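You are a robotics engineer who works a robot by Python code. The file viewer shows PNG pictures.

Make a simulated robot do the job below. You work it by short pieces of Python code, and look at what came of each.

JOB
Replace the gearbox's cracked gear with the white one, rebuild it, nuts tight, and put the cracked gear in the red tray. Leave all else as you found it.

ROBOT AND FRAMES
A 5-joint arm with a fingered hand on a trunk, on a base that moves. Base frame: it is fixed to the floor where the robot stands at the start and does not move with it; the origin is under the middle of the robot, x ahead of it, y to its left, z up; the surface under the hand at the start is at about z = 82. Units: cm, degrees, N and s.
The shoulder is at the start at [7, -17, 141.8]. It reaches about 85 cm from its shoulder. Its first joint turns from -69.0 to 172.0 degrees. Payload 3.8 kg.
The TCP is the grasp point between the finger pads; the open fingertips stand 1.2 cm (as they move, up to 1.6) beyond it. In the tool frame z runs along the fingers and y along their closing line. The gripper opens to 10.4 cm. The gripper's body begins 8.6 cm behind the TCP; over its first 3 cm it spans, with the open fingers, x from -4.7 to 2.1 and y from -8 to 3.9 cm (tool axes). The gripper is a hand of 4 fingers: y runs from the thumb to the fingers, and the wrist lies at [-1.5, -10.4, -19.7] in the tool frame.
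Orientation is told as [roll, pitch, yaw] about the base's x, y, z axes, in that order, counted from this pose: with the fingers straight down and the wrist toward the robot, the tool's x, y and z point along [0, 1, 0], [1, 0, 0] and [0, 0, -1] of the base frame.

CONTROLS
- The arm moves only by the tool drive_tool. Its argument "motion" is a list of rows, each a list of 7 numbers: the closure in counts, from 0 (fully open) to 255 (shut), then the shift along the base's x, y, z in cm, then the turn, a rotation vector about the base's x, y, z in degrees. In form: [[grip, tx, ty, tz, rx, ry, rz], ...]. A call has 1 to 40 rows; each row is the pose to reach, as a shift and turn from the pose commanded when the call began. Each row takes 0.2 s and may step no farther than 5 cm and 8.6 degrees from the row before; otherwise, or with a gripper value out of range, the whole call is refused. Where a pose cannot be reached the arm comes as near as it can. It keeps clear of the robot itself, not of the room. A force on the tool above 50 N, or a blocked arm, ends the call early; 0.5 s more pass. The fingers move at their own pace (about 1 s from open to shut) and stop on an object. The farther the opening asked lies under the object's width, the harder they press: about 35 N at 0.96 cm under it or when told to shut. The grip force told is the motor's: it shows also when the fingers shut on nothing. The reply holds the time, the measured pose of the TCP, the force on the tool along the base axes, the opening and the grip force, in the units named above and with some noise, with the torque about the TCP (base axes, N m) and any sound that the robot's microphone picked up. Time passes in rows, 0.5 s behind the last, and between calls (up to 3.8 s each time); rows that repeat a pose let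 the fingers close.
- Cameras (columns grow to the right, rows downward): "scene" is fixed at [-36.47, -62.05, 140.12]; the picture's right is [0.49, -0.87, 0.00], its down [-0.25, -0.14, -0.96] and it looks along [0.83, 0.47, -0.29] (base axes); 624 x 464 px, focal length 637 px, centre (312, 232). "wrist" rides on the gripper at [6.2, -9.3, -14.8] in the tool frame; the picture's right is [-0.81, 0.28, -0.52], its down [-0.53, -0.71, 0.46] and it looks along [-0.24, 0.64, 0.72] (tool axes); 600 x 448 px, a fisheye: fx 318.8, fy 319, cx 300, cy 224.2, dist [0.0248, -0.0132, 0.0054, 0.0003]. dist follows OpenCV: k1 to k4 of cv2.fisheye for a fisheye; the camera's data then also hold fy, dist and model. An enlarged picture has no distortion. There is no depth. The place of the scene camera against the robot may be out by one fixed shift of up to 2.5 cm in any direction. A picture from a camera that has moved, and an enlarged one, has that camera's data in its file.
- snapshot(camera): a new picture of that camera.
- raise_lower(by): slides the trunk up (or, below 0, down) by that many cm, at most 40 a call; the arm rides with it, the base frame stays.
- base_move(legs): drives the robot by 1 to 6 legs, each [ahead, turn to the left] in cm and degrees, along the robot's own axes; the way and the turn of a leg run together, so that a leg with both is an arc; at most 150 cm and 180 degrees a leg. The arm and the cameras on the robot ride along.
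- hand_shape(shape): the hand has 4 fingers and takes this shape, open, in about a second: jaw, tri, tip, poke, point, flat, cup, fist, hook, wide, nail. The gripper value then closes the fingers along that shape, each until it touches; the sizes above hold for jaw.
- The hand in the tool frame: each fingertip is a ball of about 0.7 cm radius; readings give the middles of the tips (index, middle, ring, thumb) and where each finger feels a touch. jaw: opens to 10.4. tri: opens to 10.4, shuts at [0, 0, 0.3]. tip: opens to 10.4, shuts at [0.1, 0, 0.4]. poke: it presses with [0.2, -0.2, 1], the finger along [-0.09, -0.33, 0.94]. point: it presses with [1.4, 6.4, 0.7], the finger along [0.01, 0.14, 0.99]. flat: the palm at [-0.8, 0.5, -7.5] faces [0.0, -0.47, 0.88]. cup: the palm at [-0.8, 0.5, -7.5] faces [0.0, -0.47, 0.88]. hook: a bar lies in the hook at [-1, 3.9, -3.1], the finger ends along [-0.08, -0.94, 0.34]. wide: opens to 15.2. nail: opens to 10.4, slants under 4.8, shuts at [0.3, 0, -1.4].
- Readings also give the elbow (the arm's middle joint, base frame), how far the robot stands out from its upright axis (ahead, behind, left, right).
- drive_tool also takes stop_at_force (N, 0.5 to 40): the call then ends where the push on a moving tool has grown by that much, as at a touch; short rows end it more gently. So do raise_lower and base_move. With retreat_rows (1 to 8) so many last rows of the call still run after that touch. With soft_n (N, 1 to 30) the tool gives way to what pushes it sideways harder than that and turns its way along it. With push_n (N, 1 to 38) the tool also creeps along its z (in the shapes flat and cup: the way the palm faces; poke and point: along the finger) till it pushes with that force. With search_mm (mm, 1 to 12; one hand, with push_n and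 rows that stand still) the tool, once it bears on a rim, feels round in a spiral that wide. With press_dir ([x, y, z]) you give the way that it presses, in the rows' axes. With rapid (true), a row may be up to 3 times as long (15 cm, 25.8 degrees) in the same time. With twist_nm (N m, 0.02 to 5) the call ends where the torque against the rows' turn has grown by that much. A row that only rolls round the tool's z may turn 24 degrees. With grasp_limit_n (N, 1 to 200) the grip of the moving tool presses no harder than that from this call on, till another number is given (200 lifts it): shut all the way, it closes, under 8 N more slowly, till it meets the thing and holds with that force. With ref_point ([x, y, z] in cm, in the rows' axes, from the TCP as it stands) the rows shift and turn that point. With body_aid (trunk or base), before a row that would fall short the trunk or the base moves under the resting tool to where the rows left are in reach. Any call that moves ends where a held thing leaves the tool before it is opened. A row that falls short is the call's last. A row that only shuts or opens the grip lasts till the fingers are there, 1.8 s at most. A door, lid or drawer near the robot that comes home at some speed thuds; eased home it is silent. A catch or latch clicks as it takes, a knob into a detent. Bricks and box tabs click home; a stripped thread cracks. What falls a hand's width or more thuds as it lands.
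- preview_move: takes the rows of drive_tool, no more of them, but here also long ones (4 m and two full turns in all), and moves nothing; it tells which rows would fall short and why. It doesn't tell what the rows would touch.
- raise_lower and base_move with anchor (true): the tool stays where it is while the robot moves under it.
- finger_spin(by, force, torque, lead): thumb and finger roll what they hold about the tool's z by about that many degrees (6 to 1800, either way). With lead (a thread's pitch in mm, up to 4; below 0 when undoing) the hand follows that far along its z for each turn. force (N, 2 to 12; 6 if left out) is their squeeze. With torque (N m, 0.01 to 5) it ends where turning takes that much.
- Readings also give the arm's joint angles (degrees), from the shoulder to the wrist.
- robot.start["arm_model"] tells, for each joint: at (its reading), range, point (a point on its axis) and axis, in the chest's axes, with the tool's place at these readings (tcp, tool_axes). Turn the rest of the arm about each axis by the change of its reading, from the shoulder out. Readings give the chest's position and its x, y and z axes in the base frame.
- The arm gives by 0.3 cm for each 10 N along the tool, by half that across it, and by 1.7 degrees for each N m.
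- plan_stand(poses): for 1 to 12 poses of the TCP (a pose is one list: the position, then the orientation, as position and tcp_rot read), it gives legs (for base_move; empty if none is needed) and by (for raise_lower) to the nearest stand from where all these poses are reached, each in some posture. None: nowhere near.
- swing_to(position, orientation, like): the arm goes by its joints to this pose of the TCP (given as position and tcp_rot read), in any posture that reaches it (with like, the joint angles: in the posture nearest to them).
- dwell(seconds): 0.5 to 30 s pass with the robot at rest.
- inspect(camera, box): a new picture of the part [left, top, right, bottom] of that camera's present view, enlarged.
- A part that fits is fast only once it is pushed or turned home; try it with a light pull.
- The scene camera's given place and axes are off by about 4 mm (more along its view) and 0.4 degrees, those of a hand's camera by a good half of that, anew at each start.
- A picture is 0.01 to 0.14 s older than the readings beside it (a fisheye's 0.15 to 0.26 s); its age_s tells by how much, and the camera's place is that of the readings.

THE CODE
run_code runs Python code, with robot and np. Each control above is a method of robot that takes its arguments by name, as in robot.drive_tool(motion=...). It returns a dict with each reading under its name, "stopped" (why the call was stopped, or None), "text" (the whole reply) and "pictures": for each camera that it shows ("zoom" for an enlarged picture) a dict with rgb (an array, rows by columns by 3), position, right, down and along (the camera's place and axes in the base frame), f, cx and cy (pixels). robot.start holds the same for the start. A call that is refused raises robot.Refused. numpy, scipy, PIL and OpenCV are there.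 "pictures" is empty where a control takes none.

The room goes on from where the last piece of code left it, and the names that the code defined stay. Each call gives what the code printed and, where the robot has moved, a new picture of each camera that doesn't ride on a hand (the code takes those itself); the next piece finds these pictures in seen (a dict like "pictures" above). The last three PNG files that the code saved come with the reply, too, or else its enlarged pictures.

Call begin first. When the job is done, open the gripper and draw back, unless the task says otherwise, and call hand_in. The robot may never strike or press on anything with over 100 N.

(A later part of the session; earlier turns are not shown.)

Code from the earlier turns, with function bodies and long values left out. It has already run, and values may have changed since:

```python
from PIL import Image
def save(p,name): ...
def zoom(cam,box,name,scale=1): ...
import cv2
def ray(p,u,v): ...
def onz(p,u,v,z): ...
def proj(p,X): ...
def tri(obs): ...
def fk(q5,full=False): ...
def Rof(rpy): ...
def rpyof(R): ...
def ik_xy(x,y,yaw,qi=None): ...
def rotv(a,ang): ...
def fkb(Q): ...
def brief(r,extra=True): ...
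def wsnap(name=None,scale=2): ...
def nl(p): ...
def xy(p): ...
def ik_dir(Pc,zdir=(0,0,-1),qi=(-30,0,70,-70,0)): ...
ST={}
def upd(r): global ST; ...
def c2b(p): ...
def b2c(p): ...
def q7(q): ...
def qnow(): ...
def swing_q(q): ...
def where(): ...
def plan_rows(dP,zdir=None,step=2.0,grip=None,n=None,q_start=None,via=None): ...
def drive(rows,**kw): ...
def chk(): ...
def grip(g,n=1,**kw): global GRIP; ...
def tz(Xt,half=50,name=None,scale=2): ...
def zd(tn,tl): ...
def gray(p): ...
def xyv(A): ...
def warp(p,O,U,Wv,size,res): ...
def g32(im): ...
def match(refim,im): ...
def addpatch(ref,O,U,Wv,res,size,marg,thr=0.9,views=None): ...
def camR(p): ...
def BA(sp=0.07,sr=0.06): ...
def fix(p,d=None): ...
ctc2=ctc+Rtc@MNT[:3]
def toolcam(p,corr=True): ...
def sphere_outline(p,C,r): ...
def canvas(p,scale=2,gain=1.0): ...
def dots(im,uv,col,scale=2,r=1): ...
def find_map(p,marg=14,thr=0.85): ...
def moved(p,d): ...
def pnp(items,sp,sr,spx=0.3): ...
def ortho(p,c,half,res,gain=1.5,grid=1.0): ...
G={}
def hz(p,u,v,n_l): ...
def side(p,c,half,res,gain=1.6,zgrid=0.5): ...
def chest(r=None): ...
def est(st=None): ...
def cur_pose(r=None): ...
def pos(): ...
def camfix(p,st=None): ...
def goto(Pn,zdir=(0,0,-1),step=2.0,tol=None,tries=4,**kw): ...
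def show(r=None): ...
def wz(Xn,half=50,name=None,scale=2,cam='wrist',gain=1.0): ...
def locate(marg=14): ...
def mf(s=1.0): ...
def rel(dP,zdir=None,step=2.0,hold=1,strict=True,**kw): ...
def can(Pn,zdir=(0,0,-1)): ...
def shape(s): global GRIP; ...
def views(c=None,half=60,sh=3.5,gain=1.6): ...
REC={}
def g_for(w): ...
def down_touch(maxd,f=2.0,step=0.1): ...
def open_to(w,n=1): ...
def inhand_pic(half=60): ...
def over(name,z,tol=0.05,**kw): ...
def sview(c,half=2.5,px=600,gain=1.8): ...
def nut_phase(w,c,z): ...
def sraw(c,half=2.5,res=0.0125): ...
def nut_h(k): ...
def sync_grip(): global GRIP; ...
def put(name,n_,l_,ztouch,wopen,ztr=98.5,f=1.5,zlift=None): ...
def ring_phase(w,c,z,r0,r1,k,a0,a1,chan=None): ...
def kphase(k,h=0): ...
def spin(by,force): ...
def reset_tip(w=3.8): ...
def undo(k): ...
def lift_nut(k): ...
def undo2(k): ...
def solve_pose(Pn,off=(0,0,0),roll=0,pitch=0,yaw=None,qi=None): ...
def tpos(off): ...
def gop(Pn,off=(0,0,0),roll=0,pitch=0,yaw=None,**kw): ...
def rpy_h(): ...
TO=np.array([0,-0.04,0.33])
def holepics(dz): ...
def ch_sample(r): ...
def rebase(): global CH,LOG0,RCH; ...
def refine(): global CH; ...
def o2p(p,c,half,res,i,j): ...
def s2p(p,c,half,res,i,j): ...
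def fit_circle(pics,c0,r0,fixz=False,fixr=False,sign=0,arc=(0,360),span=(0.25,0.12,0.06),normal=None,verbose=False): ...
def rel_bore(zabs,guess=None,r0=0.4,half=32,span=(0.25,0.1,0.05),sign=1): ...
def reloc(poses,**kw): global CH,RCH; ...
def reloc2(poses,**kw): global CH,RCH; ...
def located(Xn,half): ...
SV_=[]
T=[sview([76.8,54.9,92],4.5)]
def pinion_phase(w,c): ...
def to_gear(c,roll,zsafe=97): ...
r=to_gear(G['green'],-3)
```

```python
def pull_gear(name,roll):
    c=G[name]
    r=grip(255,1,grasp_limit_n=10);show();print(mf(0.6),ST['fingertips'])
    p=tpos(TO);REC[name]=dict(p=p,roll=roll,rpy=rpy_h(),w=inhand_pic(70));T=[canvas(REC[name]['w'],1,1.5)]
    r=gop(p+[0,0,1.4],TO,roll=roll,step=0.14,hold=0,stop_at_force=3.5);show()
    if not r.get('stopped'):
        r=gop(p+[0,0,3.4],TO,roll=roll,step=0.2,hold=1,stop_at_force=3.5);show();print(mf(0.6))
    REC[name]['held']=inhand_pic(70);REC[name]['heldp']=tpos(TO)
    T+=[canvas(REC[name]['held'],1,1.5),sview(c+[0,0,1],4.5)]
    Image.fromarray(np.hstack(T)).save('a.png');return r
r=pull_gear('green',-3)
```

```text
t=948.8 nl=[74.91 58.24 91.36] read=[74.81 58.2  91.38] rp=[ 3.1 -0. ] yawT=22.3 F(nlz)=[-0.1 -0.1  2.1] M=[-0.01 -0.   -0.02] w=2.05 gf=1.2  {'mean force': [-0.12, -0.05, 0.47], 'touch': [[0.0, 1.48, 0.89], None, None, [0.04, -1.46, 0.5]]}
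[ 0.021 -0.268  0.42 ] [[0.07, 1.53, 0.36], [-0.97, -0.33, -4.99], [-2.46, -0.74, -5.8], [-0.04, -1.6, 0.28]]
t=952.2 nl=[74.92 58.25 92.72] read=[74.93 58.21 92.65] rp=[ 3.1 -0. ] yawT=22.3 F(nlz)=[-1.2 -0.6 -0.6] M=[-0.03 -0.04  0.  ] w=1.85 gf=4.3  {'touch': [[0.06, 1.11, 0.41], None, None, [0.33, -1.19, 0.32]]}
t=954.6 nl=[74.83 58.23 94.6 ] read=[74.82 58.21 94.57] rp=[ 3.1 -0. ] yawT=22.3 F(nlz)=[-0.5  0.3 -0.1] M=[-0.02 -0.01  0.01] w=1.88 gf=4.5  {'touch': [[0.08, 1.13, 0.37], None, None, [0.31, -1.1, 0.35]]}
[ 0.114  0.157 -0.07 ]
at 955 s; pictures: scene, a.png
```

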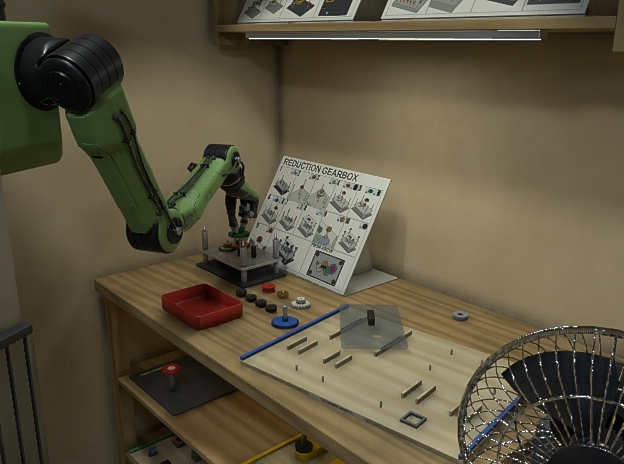

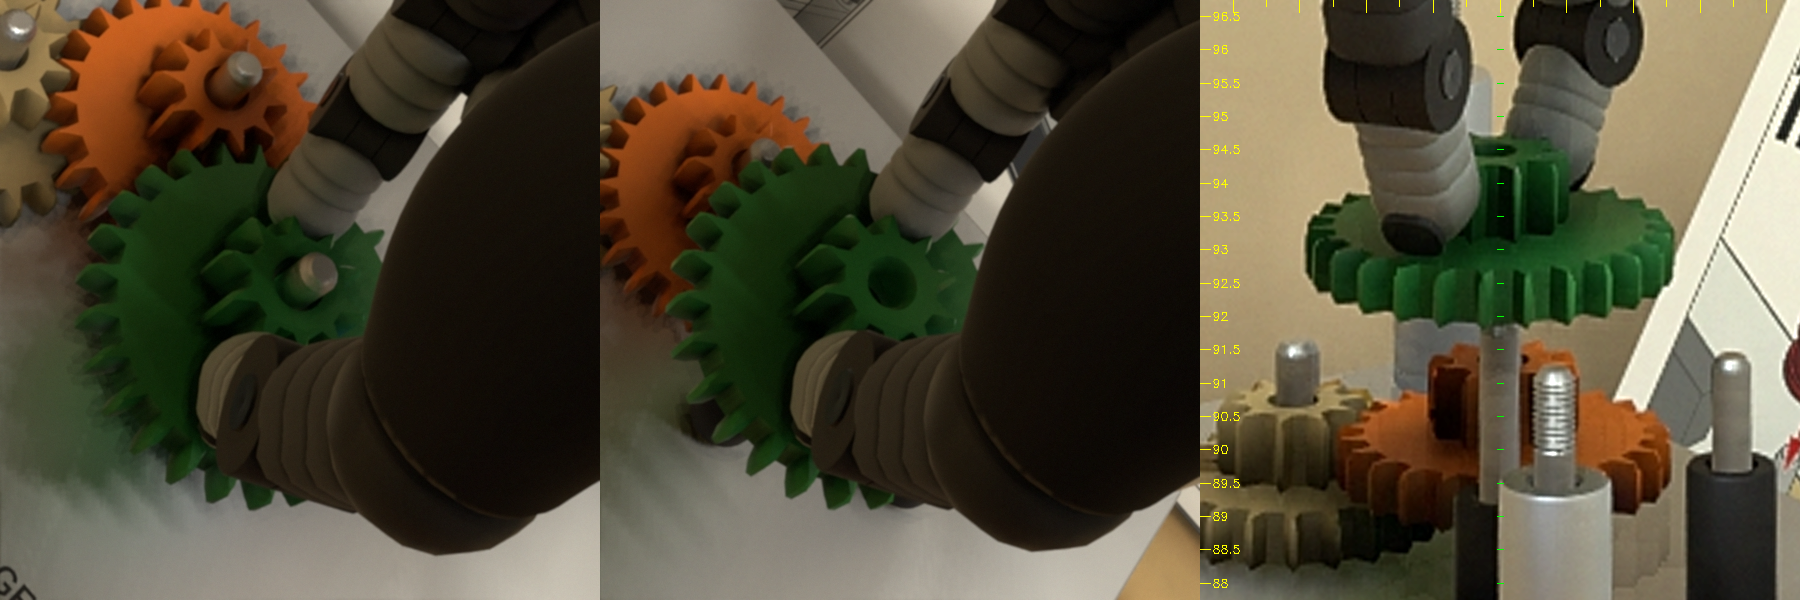

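```python
r=grip(255,3,grasp_limit_n=10);show()
def put2(name,n_,l_,ztouch,wopen,roll,ztr=98,f=1.8):
    p=tpos(TO);gop([p[0],p[1],ztr],TO,roll=roll,step=1.0)
    gop([n_,l_,ztr-1],TO,roll=roll,step=1.5);gop([n_,l_,ztouch+0.7],TO,roll=roll,tol=0.1,step=1.2)
    for i in range(3):
        r=down_touch(1.1,f);show()
        if not r.get('stopped'): raise RuntimeError('no touch')
        if tpos(TO)[2]<ztouch+0.2: break
    REC[name]['put']=tpos(TO);REC[name]['putheld']=inhand_pic(60)
    open_to(wopen,2);REC[name]['putpic']=inhand_pic(60)
    rel([0,0,2.0],step=0.7);p=pos();goto([p[0],p[1],ztr])
put2('green',79.7,30.5,83.75,3.4,-3)
goto([73,50,98]);r=to_gear(G['orange'],-4)
views(G['orange'],sh=4.5);
```

```text
t=955.9 nl=[74.81 58.22 94.53] read=[74.82 58.22 94.57] rp=[3.1 0.1] yawT=22.3 F(nlz)=[ 0.   0.  -0.4] M=[ 0.02 -0.02  0.  ] w=1.88 gf=4.6  {'mean force': [0.38, -0.12, -0.15], 'touch': [[0.07, 1.19, 0.43], None, None, [0.29, -1.09, 0.33]]}
t=966.8 nl=[79.7  30.39 84.02] read=[79.75 30.3  84.02] rp=[ 3.  -0.1] yawT=-23.5 F(nlz)=[ 0.4 -0.6  0.1] M=[-0.02  0.02  0.  ] w=1.82 gf=4.5 STOP: stopped in row 10: the force on the tool changed by as much as was asked; the commanded pose now lies on the row's line, as far along as the tool got {'touch': [[0.2, 1.23, 0.4], None, None, [0.22, -1.17, 0.26]], 'stopped in row 10': "the force on the tool changed by as much as was asked; the commanded pose now lies on the row's line, as far along as the tool got"}
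t=980.4 nl=[76.93 61.22 90.35] read=[76.92 61.21 90.24] rp=[4.  0.3] yawT=23.6 F(nlz)=[0.2 0.5 0.4] M=[ 0.01  0.   -0.02] w=3.68 gf=0.1  
[76.884 61.22  90.023] [-4.02  0.27 23.58]
at 980 s; pictures: scene, a.png
```

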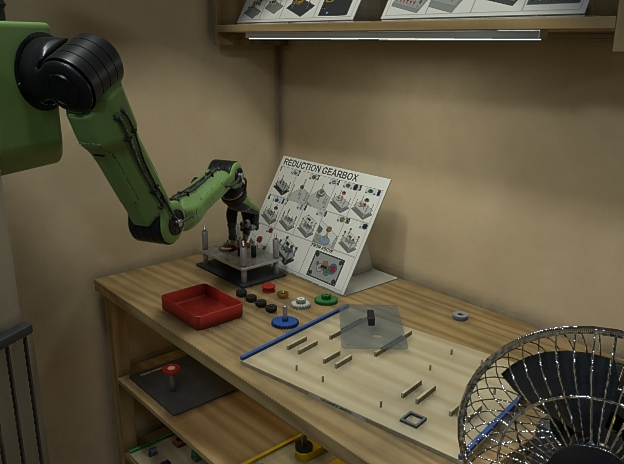

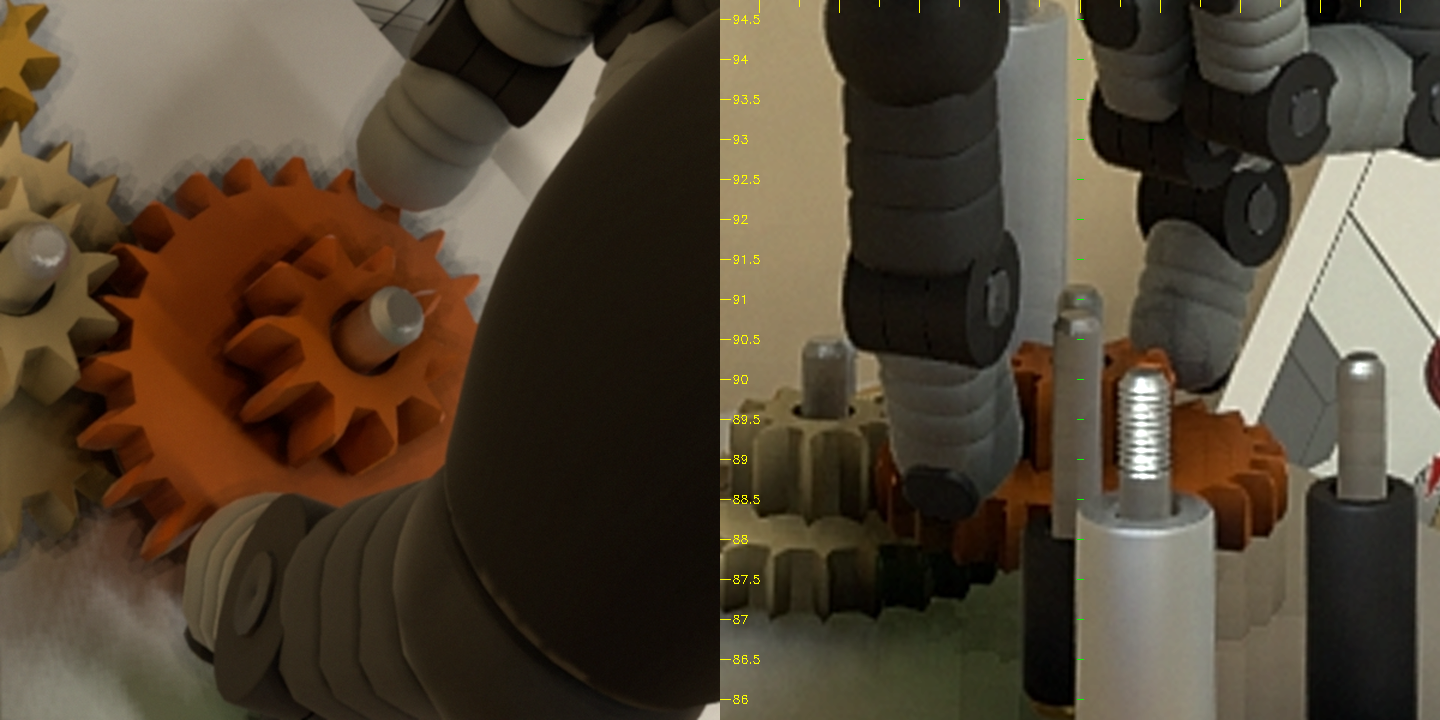

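```python
r=pull_gear('orange',-4)
```

```text
t=981.5 nl=[76.86 61.18 90.25] read=[76.94 61.19 90.23] rp=[4.  0.4] yawT=23.6 F(nlz)=[ 0.5  1.7 -0.4] M=[ 0.    0.   -0.01] w=2.48 gf=9.9  {'mean force': [-0.01, -0.05, 0.14], 'touch': [[-0.05, 1.23, 0.31], None, None, [-0.12, -1.07, 0.21]]}
[-0.723  1.176  0.   ] [[0.16, 1.77, 0.44], [-0.87, -0.27, -5.65], [-2.55, -0.45, -6.47], [0.08, -1.79, 0.33]]
t=985.1 nl=[76.89 61.17 91.71] read=[76.94 61.16 91.67] rp=[ 4. -0.] yawT=23.7 F(nlz)=[-0.   0.9  0.8] M=[ 0.03  0.04 -0.02] w=2.05 gf=4.6  {'touch': [[0.02, 1.19, 0.38], None, None, [-0.33, -1.13, 0.3]]}
t=987.7 nl=[76.99 61.21 93.77] read=[77.   61.17 93.8 ] rp=[ 4.  -0.1] yawT=23.7 F(nlz)=[ 0.1  0.7 -1.1] M=[-0.03 -0.01  0.02] w=2.04 gf=4.6  {'touch': [[-0.13, 1.16, 0.33], None, None, [-0.23, -1.02, 0.24]]}
[-0.18  -0.032  0.03 ]
at 988 s; pictures: scene, a.png
```

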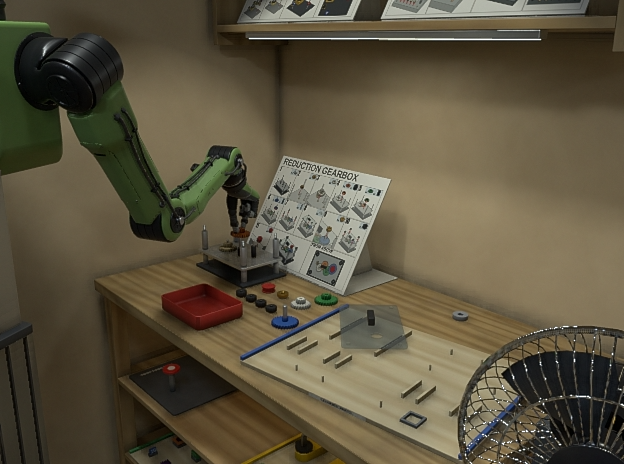

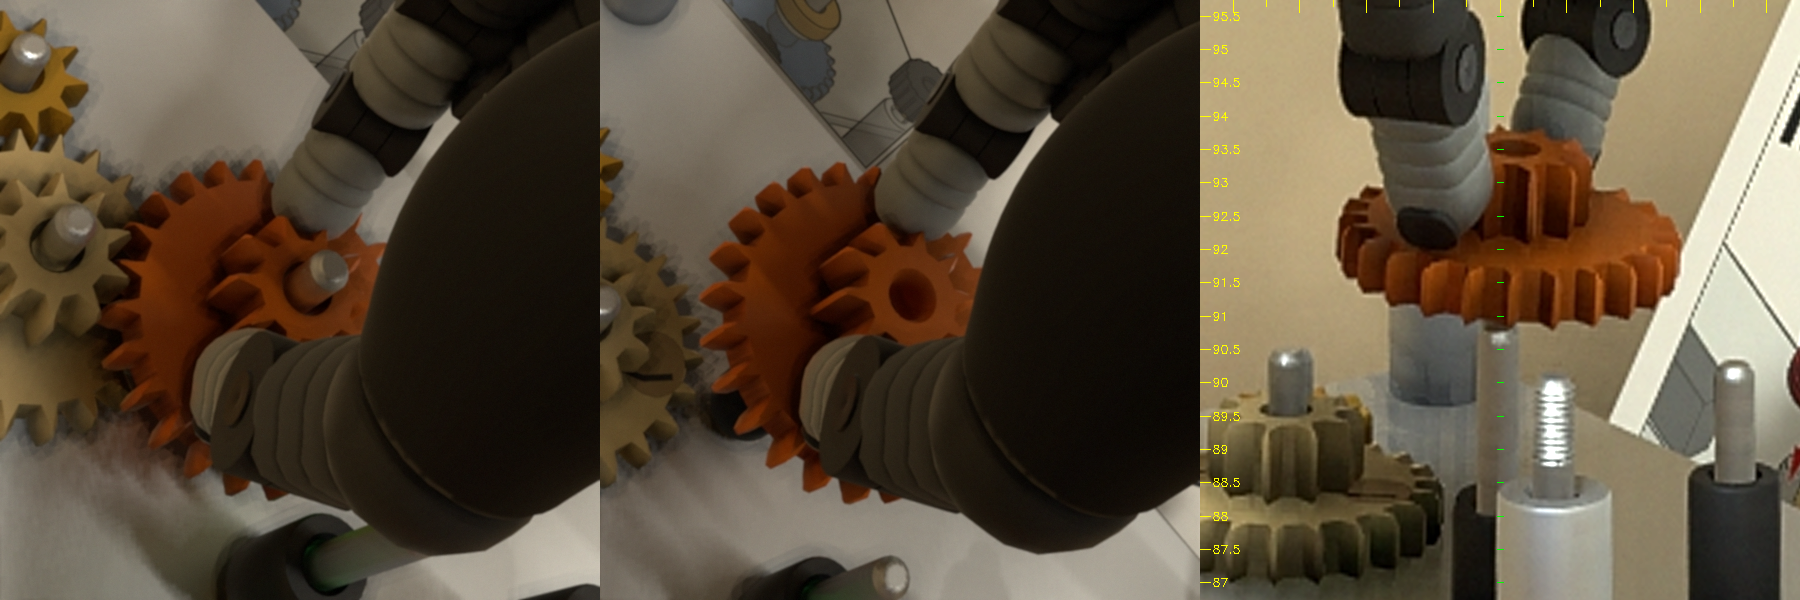

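```python
put2('orange',79.7,37.3,83.75,3.4,-4)
goto([73,50,98]);goto([74,57,98],hold=2)
w=located([[75.5,64,88.5]],[50])[0];s=wz([75.5,64,88.5],25,cam='scene')
x,e,n_=fit_circle([w],G['tan'],0.4,fixz=True,fixr=True,sign=1,arc=(95,265),span=(0.15,0.08,0.04));print(x,e);G['tan2']=x[:3]
Image.fromarray(np.hstack([ortho(w,[75.5,64,88.07],4,0.01,1.4),side(s,np.array([76.45,66.4,88.5]),4,0.01,1.6)])).save('a.png')
```

```text
t=999.0 nl=[79.67 37.29 83.96] read=[79.65 37.3  83.97] rp=[3.9 0.3] yawT=-12.6 F(nlz)=[1.5 0.1 0.4] M=[ 0.01  0.   -0.02] w=2.09 gf=4.3 STOP: stopped in row 10: the force on the tool changed by as much as was asked; the commanded pose now lies on the row's line, as far along as the tool got {'touch': [[-0.18, 1.0, 0.28], None, None, [-0.11, -1.09, 0.29]], 'stopped in row 10': "the force on the tool changed by as much as was asked; the commanded pose now lies on the row's line, as far along as the tool got"}
43 0.126 [ 0.017 -0.064  0.018  0.012 -0.008 -0.067]
[74.858 63.964 89.259  0.4  ] 0.0032812519174181265
at 1007 s; pictures: scene, a.png
```

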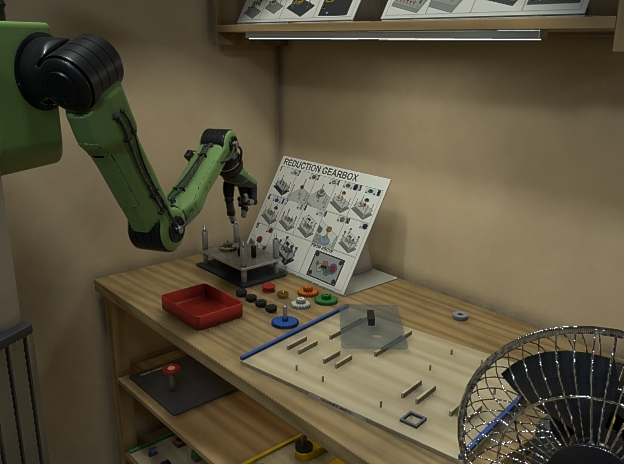

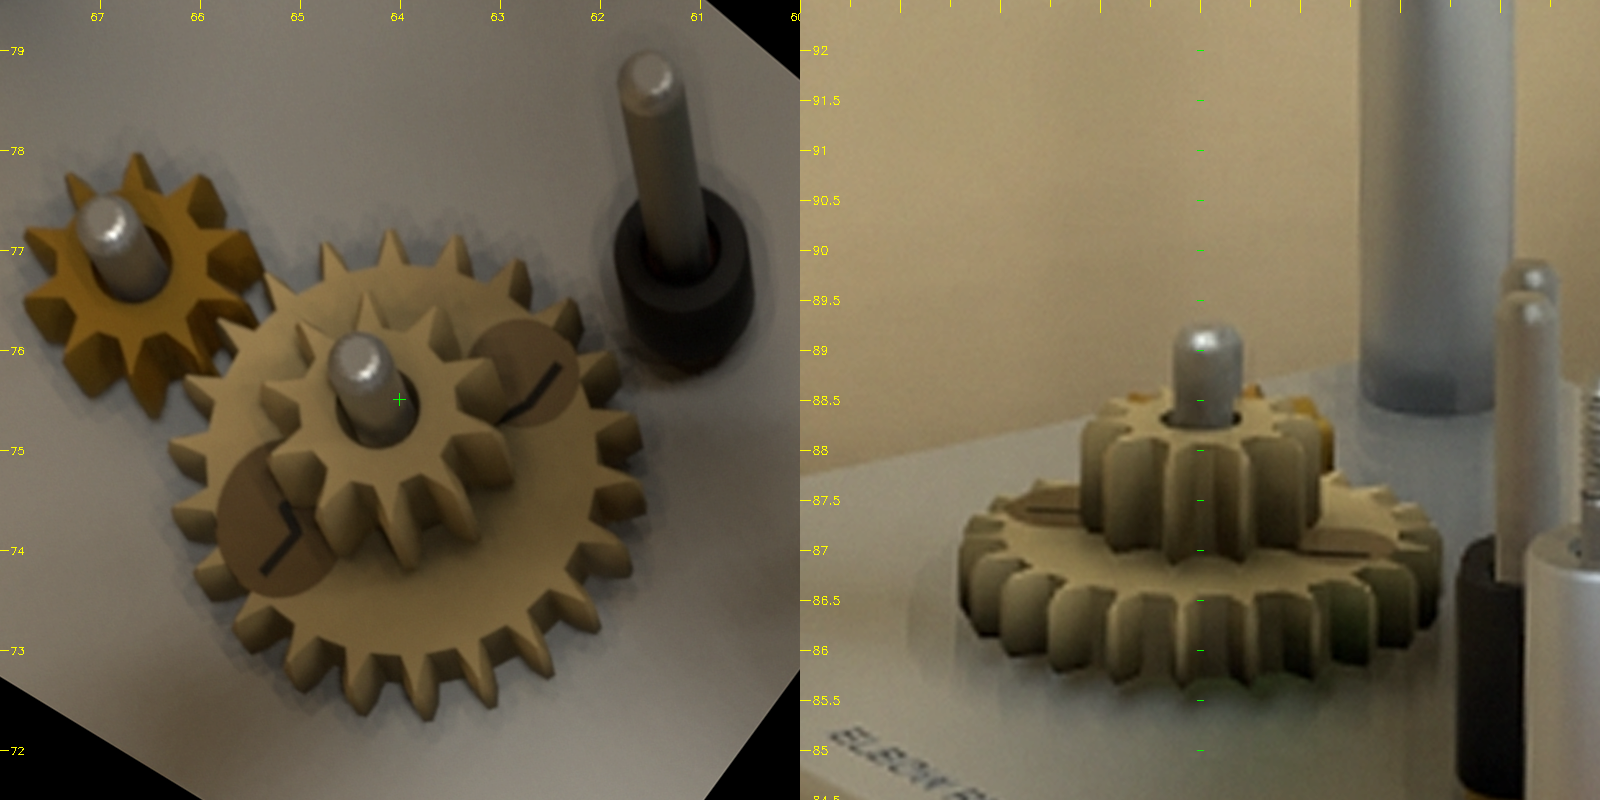

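```python
x,e,n_=fit_circle([w]+SV_[:3],[76.7,66.55,88.45],0.4,fixr=True,sign=1,arc=(95,265),span=(0.2,0.1,0.05));print(x,e);G['brass']=x[:3]
open_to(3.05,2)
r=to_gear(G['tan2'],-11)
views(G['tan2'],sh=4.5);
```

```text
[76.741 66.627 88.25   0.4  ] 0.007026361918419294
t=1016.0 nl=[74.87 63.93 89.35] read=[74.86 63.89 89.27] rp=[11.1  0. ] yawT=18.6 F(nlz)=[-0.3  0.2  0. ] M=[ 0.02  0.02 -0.01] w=3.06 gf=0.1  
[74.815 63.973 89.022] [-11.07   0.05  18.64]
at 1016 s; pictures: scene, a.png
```

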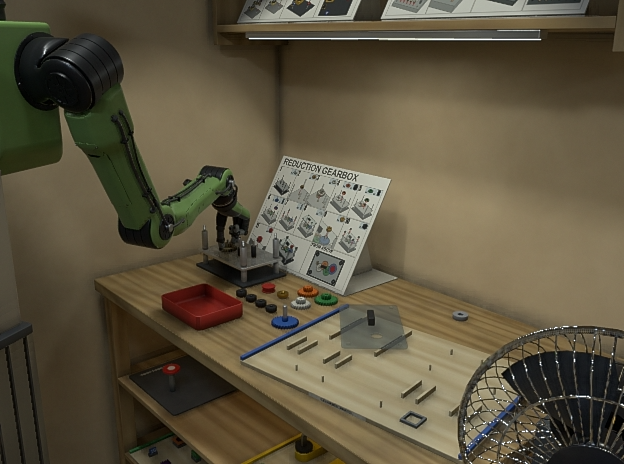

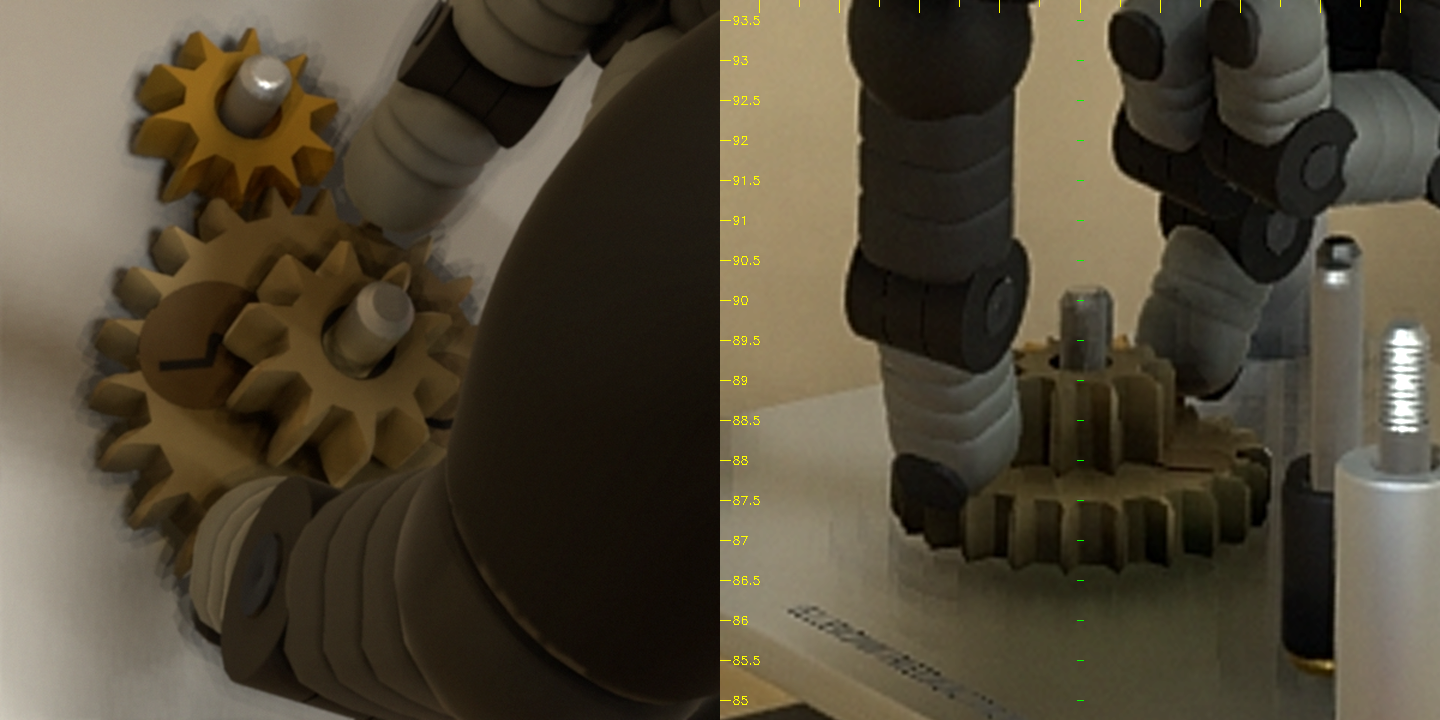

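```python
r=pull_gear('tan2',-11)
```

```text
t=1017.1 nl=[74.92 63.95 89.37] read=[74.89 63.9  89.27] rp=[11.1  0. ] yawT=18.6 F(nlz)=[ 1.1 -0.1  0.3] M=[-0.03  0.01 -0.01] w=1.61 gf=4.3  {'mean force': [0.5, -0.05, 0.19], 'touch': [[0.04, 1.19, 0.51], None, None, [0.18, -1.19, 0.44]]}
[ 0.537 -0.68   0.62 ] [[0.01, 1.51, 0.41], [-0.82, -0.35, -5.52], [-2.47, -0.57, -6.32], [-0.11, -1.56, 0.3]]
t=1020.3 nl=[74.91 63.88 90.67] read=[74.83 63.91 90.71] rp=[11.   0.1] yawT=18.7 F(nlz)=[-0.2 -0.5 -0.5] M=[ 0.01  0.03 -0.01] w=1.62 gf=4.4  {'touch': [[0.01, 1.23, 0.47], None, None, [0.12, -1.22, 0.39]]}
t=1022.9 nl=[74.97 63.82 92.74] read=[74.98 63.84 92.68] rp=[11.1  0.2] yawT=18.6 F(nlz)=[0.2 0.5 0. ] M=[ 0.01  0.   -0.01] w=1.69 gf=5.0  {'touch': [[0.0, 1.07, 0.46], None, None, [0.02, -1.16, 0.39]]}
[ 0.083  0.125 -0.07 ]
at 1024 s; pictures: scene, a.png
```

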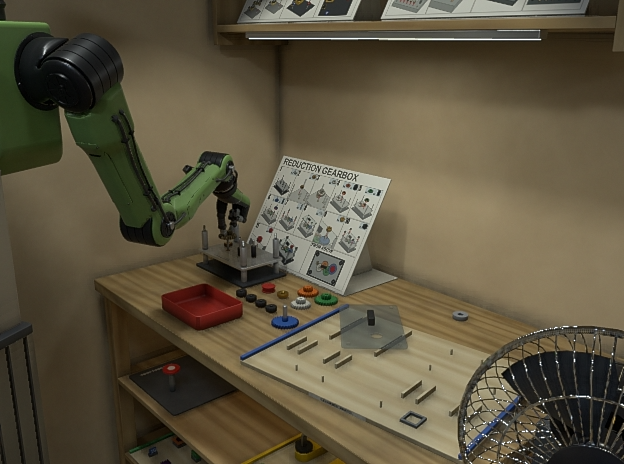

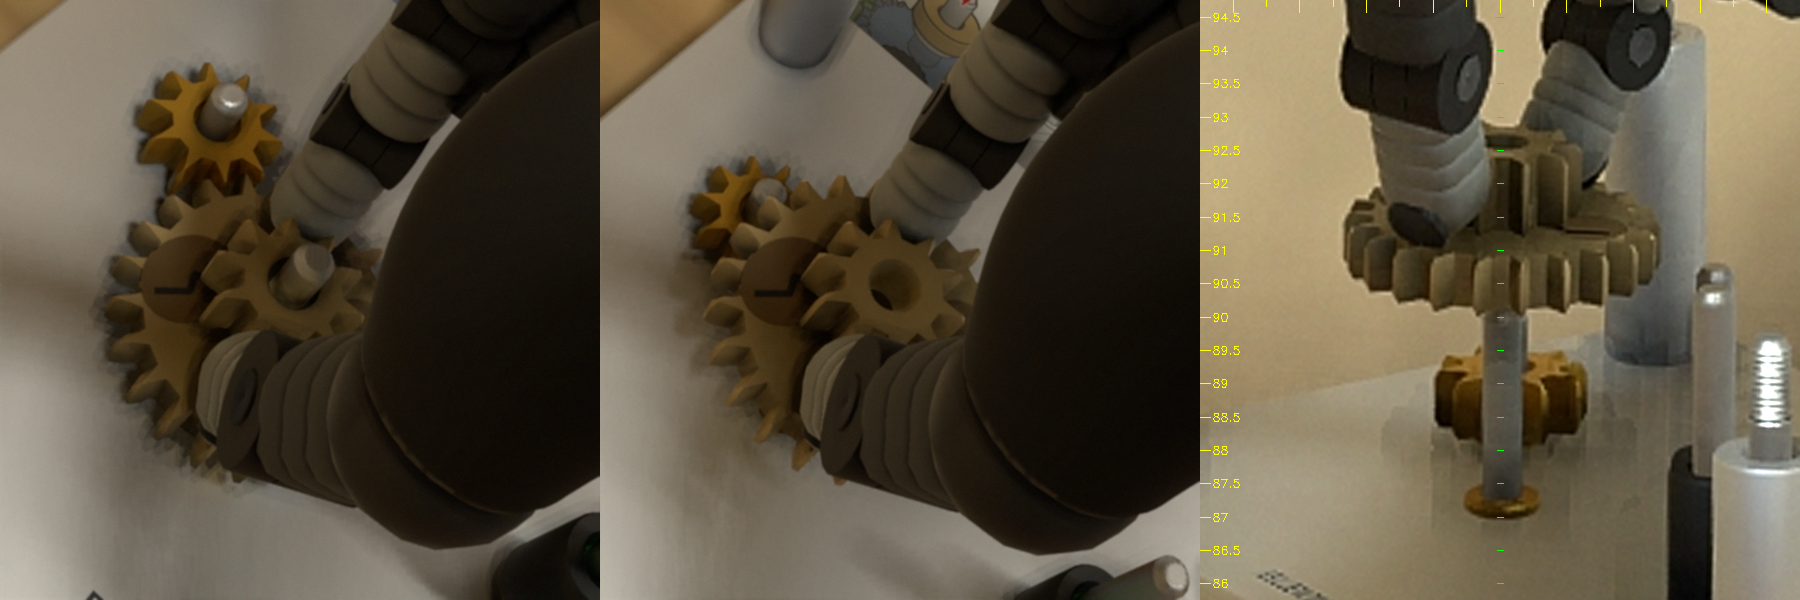

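```python
p=tpos(TO);gop([p[0],p[1],98],TO,roll=-11,step=1.0)
gop([65,52,97],TO,roll=-11,step=1.5)
P,z,q,B=solve_pose([55.5,43.2,90],TO,roll=-11);print(q,can(P,z))
gop([55.5,43.2,90],TO,roll=-11,step=1.2);show()
w=wz([55,43,84],150);Image.fromarray(ortho(w,[55,43,85.3],10,0.03,1.3)).save('b.png')
r=gop([55.5,43.2,84.9],TO,roll=-11,step=0.6,stop_at_force=2.5);show()
r=down_touch(1.4,1.8);show();print(tpos(TO))
wz([55,43,85],45,'a.png',cam='scene');
```

```text
[-22.764  12.711 131.539 -71.464  37.002]   3
t=1031.0 nl=[55.52 43.17 90.35] read=[55.63 43.16 90.44] rp=[11.2 -0.1] yawT=3.4 F(nlz)=[-0.1  1.  -0.2] M=[-0.01  0.02  0.05] w=1.56 gf=4.8  {'touch': [[0.08, 1.1, 0.4], None, None, [0.14, -1.19, 0.37]]}
t=1033.5 nl=[55.59 43.2  85.18] read=[55.67 43.18 85.23] rp=[11.2 -0.1] yawT=4.9 F(nlz)=[-0.1 -0.3 -0.2] M=[ 0.01 -0.01  0.01] w=1.26 gf=4.6  {'touch': [[0.07, 1.14, 0.51], None, None, [0.18, -1.08, 0.36]]}
t=1036.2 nl=[55.56 43.11 84.44] read=[55.48 43.14 84.42] rp=[11.2  0.1] yawT=5.0 F(nlz)=[ 0.9 -0.3 -0.2] M=[-0.02 -0.05  0.01] w=1.58 gf=5.4 STOP: stopped in row 11: the force on the tool changed by as much as was asked; the commanded pose now lies on the row's line, as far along as the tool got {'touch': [[0.02, 1.07, 0.38], None, None, [0.01, -1.22, 0.26]], 'stopped in row 11': "the force on the tool changed by as much as was asked; the commanded pose now lies on the row's line, as far along as the tool got"}
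[55.513 43.169 84.112]
at 1036 s; pictures: scene, b.png, a.png
```

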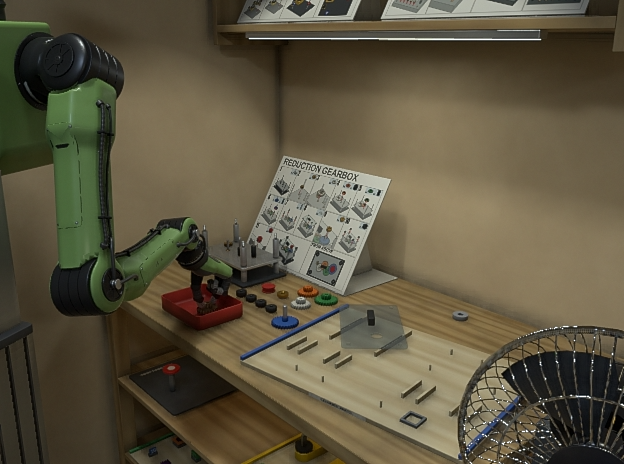

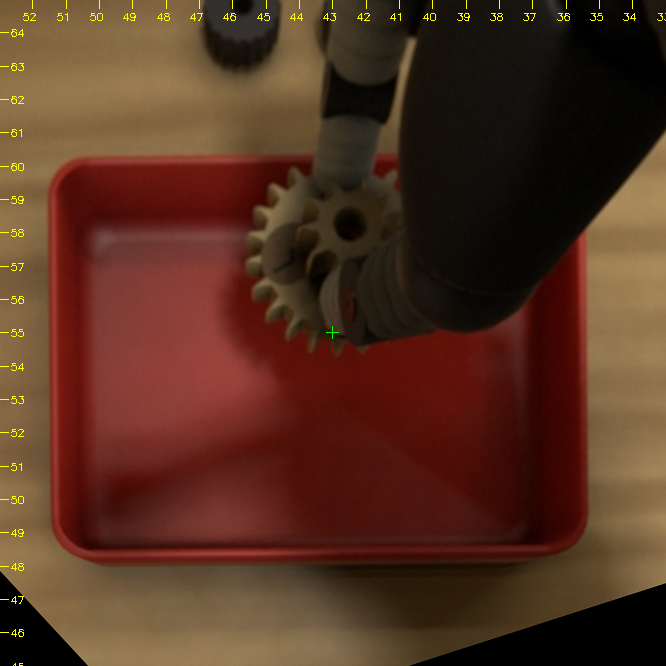

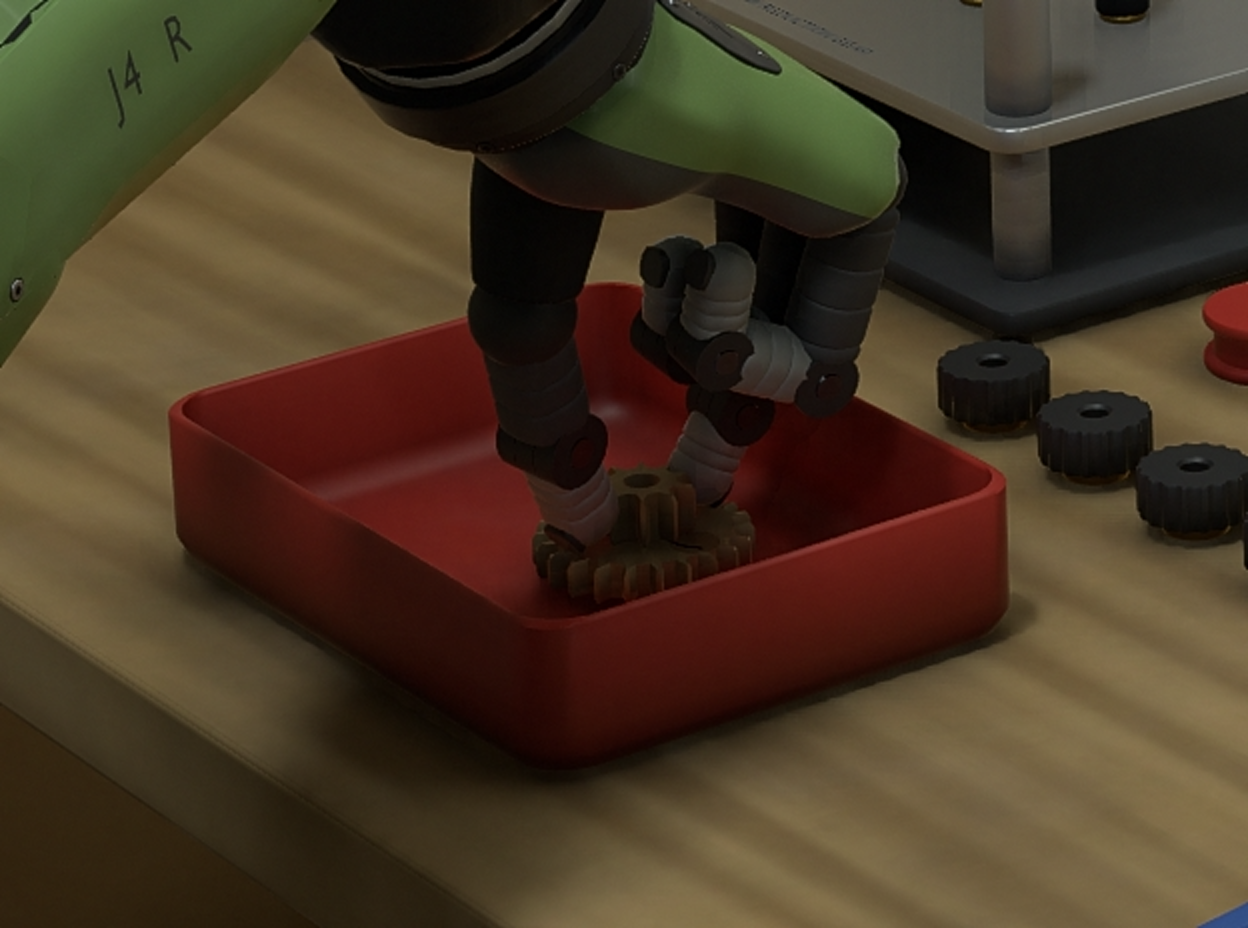

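```python
open_to(3.2,2);rel([0,0,2],step=0.7);gop([56,43.2,90],TO,roll=-11);goto([65,48,98]);
SP=[]
for P,t in (([72,49,99],(0,0)),([76,55,98],(-10,0)),([68,53,98],(0,0)),([73,54,97],(0,0))):
    goto(P,zd(*t),hold=2);SP.append(located([[76,60,90]],[60])[0])
s=wz([76,60,90],25,cam='scene')
T=[]
for name,c in dict(pW=[74.88,63.93,90.05],pO=[76.89,61.2,91.05],pG=[74.87,58.2,92.03],pB=[76.8,54.92,91.95]).items():
    G[name]=np.array(c)
    T.append(np.hstack([ortho(p,c,0.75,0.005,1.5,0)[:299,:299] for p in SP]+[side(s,np.array(c),0.75,0.005,1.5)[:299,:299]]))
Image.fromarray(np.vstack(T)).save('a.png')
```

```text
79 0.072 [ 0.032  0.01  -0.12   0.018  0.135 -0.03 ]
55 0.073 [ 0.061  0.051 -0.071 -0.015  0.092 -0.018]
55 0.071 [-0.051  0.001  0.027  0.053 -0.023  0.003]
55 0.096 [-0.04  -0.025  0.061  0.042  0.017 -0.053]
at 1047 s; pictures: scene, a.png
```

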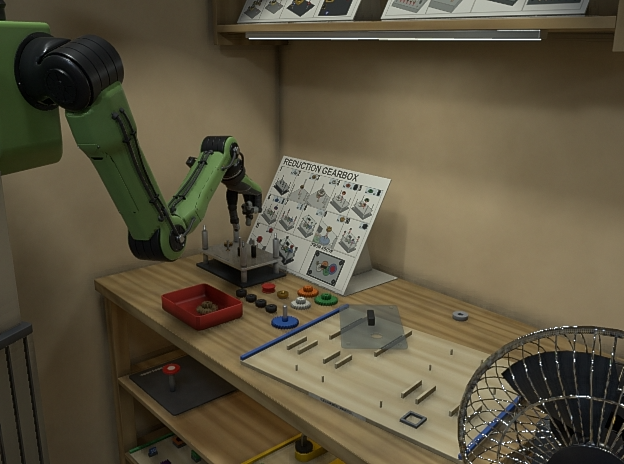

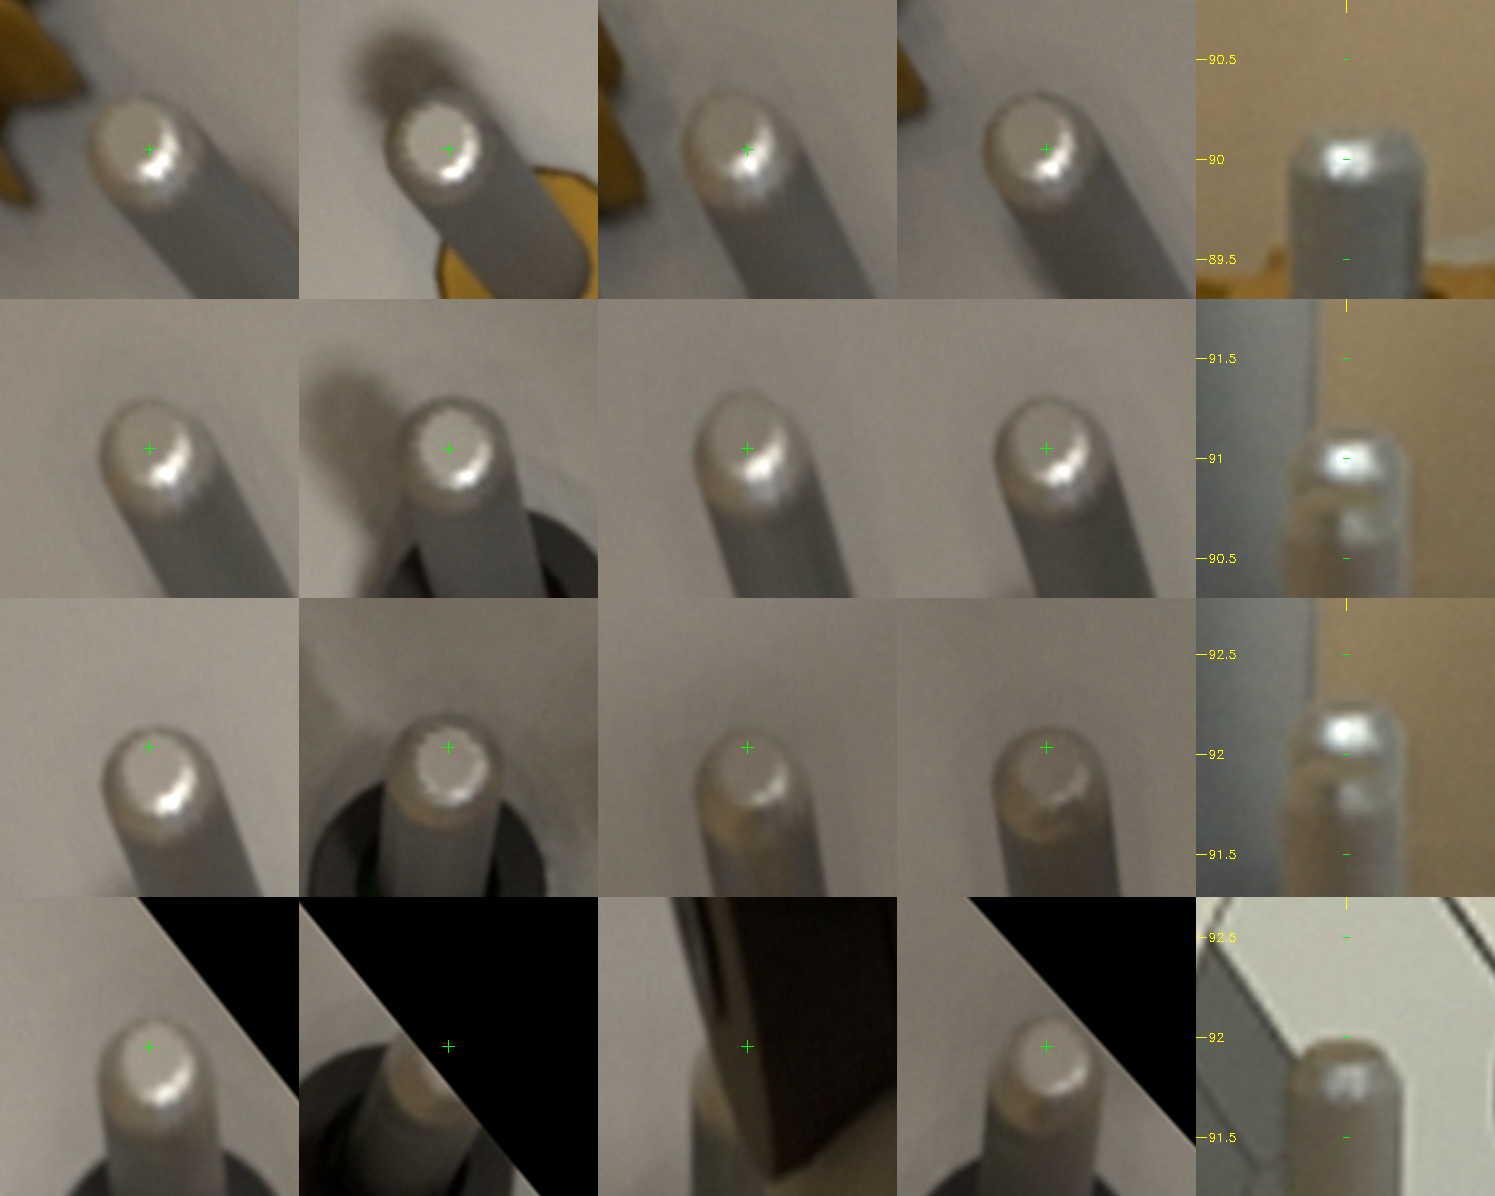

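```python
G['pW']=np.array([74.91,63.97,90.1]);G['pO']=np.array([76.90,61.19,91.1]);G['pG']=np.array([74.82,58.19,91.95]);G['pB']=np.array([76.75,54.89,91.93])
def gap_dirs(w,c):
    ph,a=pinion_phase(w,c);return (ph+18)%36,a
def fetch_gear(name,roll,wopen=3.4,zsafe=96):
    g=REC[name]['put'];c=np.array([g[0],g[1],84.0])
    open_to(wopen,1);gop([c[0],c[1],zsafe],TO,roll=roll,step=2.5);gop([c[0],c[1],86.2],TO,roll=roll,step=1.5,tol=0.1)
    t,x,e,w=rel_bore(84.0,c,span=(0.3,0.12,0.05));gd=gap_dirs(w,x[:3]);print('bore',x,e,'gaps',gd,'yaw',rpy_h(),'off',(rpy_h()[2]-gd[0]+18)%36-18)
    c=x[:3];gop([c[0],c[1],83.75],TO,roll=roll,tol=0.05,step=0.3,stop_at_force=2.5)
    for i in range(2):
        t,x,e,w=rel_bore(84.0,c,span=(0.2,0.1,0.05));d=x[:2]-tpos(TO)[:2];print('rel',t,d,tpos(TO))
        if np.abs(d).max()<0.06: break
        rel(xy(np.r_[d,0]))
    gd=gap_dirs(w,x[:3]);print('gaps',gd,'off',(rpy_h()[2]-gd[0]+18)%36-18)
    return w,x
goto([73,45,97]);w,x=fetch_gear('white',-6)
Image.fromarray(np.hstack([ortho(w,x[:3],1.5,0.005,1.2),sview(x[:3],3.5)])).save('a.png')
```

```text
bore [73.756 32.303 84.     0.401] 0.0047 gaps (np.float64(25.969595075635326), np.float64(0.09058245688817701)) yaw [ -6.02  -0.19 -23.86] off -13.829595075635325
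rel [ 0.104 -0.325  0.073] [-0.237  0.177] [73.792 32.263 83.734]
rel [-0.064  0.243  0.073] [ 0.231 -0.187] [73.579 32.523 83.751]
gaps (np.float64(12.607617649665613), np.float64(0.0455760957102526)) off 1.7223823503343851
at 1057 s; pictures: scene, a.png
```

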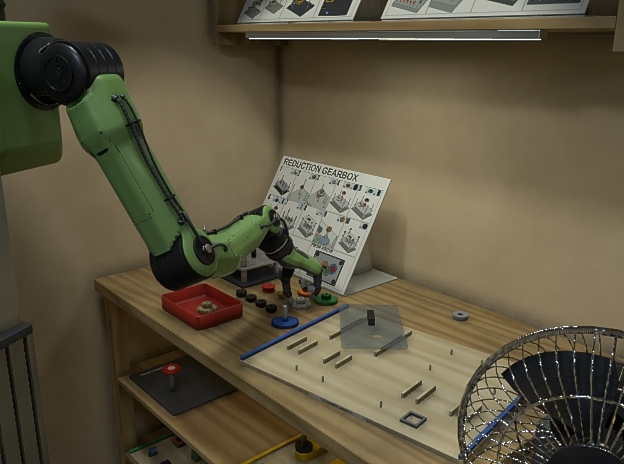

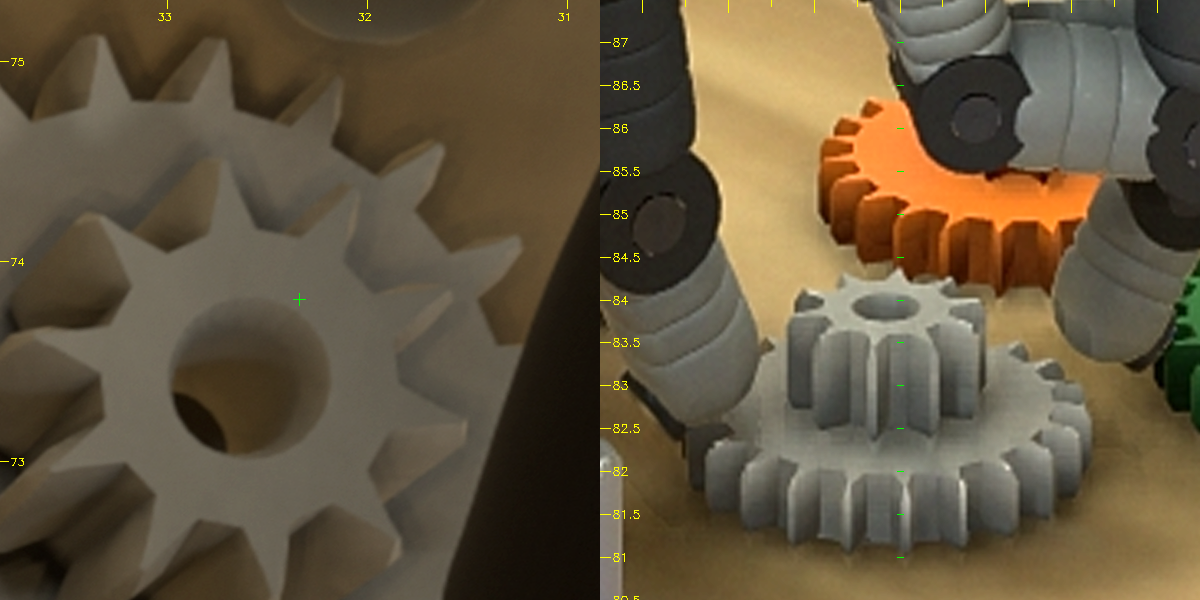

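```python
def hough(p,c,r0,search=0.6,res=0.01,arc=(0,360),sign=0):
    half=search+r0+0.1;size=int(2*half/res)|1
    im=np.log(warp(p,c,[0,-1,0],[-1,0,0],size,res).astype(np.float32)+8);im=cv2.GaussianBlur(im,(0,0),1.2)
    gx=cv2.Sobel(im,cv2.CV_32F,1,0);gy=cv2.Sobel(im,cv2.CV_32F,0,1)
    m=int(search/res);c0=size//2;acc=np.zeros((2*m+1,2*m+1));N=0
    mag=np.sqrt((gx**2+gy**2).sum(2))+0.12
    for a in np.radians(np.linspace(arc[0],arc[1],90,endpoint=False)):
        ui,uj=-np.sin(a),-np.cos(a);i=int(round(c0+ui*r0/res));j=int(round(c0+uj*r0/res))
        sl=(slice(j-m,j+m+1),slice(i-m,i+m+1));d=gx[sl]*ui+gy[sl]*uj
        v=(np.sqrt((d**2).sum(2)) if sign==0 else np.maximum(0,sign*d.sum(2)/np.sqrt(3)))/mag[sl];acc+=v**3;N+=1
    j,i=np.unravel_index(acc.argmax(),acc.shape)
    return np.array([c[0]-(j-m)*res,c[1]-(i-m)*res,c[2]]),acc.max()/N
def rel_bore(zabs,guess=None,r0=0.4,half=32,search=0.6,sign=0,arc=(0,360)):
    g=tpos(TO) if guess is None else np.array(guess,float);g=np.array([g[0],g[1],zabs]);w=wz(g,half)
    T,R=est();w.update(position=T+R@ctc2)
    c,sc=hough(w,g,r0,search,sign=sign,arc=arc)
    x,e,n_=fit_circle([w],c,r0,fixz=True,sign=sign,span=(0.035,),arc=arc)
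    return R.T@(xy(x[:3])-T),x,round(sc,2),w
t,x,e,w=rel_bore(84.0);print(t,x,e,tpos(TO))
s=wz(x[:3],25,cam='scene');cs_,sc=hough(s,x[:3],0.4);print(cs_,sc)
X,e=tri([(w,*proj(w,xy(x[:3]))[0]),(s,*proj(s,xy(cs_))[0])]);print(nl(X),e)
print(gap_dirs(w,x[:3]),rpy_h())
Image.fromarray(np.hstack([ortho(w,x[:3],1.5,0.005,1.2),ortho(s,cs_,1.5,0.005,1.2)])).save('a.png')
```

```text
[-0.007 -0.036  0.017] [73.789 32.203 84.     0.4  ] 0.65 [73.8   32.242 83.689]
[73.559 32.273 84.   ] 0.5605303120789088
[73.676 32.28  84.028] [np.float64(0.103), np.float64(0.103)]
(np.float64(25.887352975476126), np.float64(0.08485712232729528)) [ -6.    -0.02 -21.67]
at 1057 s; pictures: a.png
```

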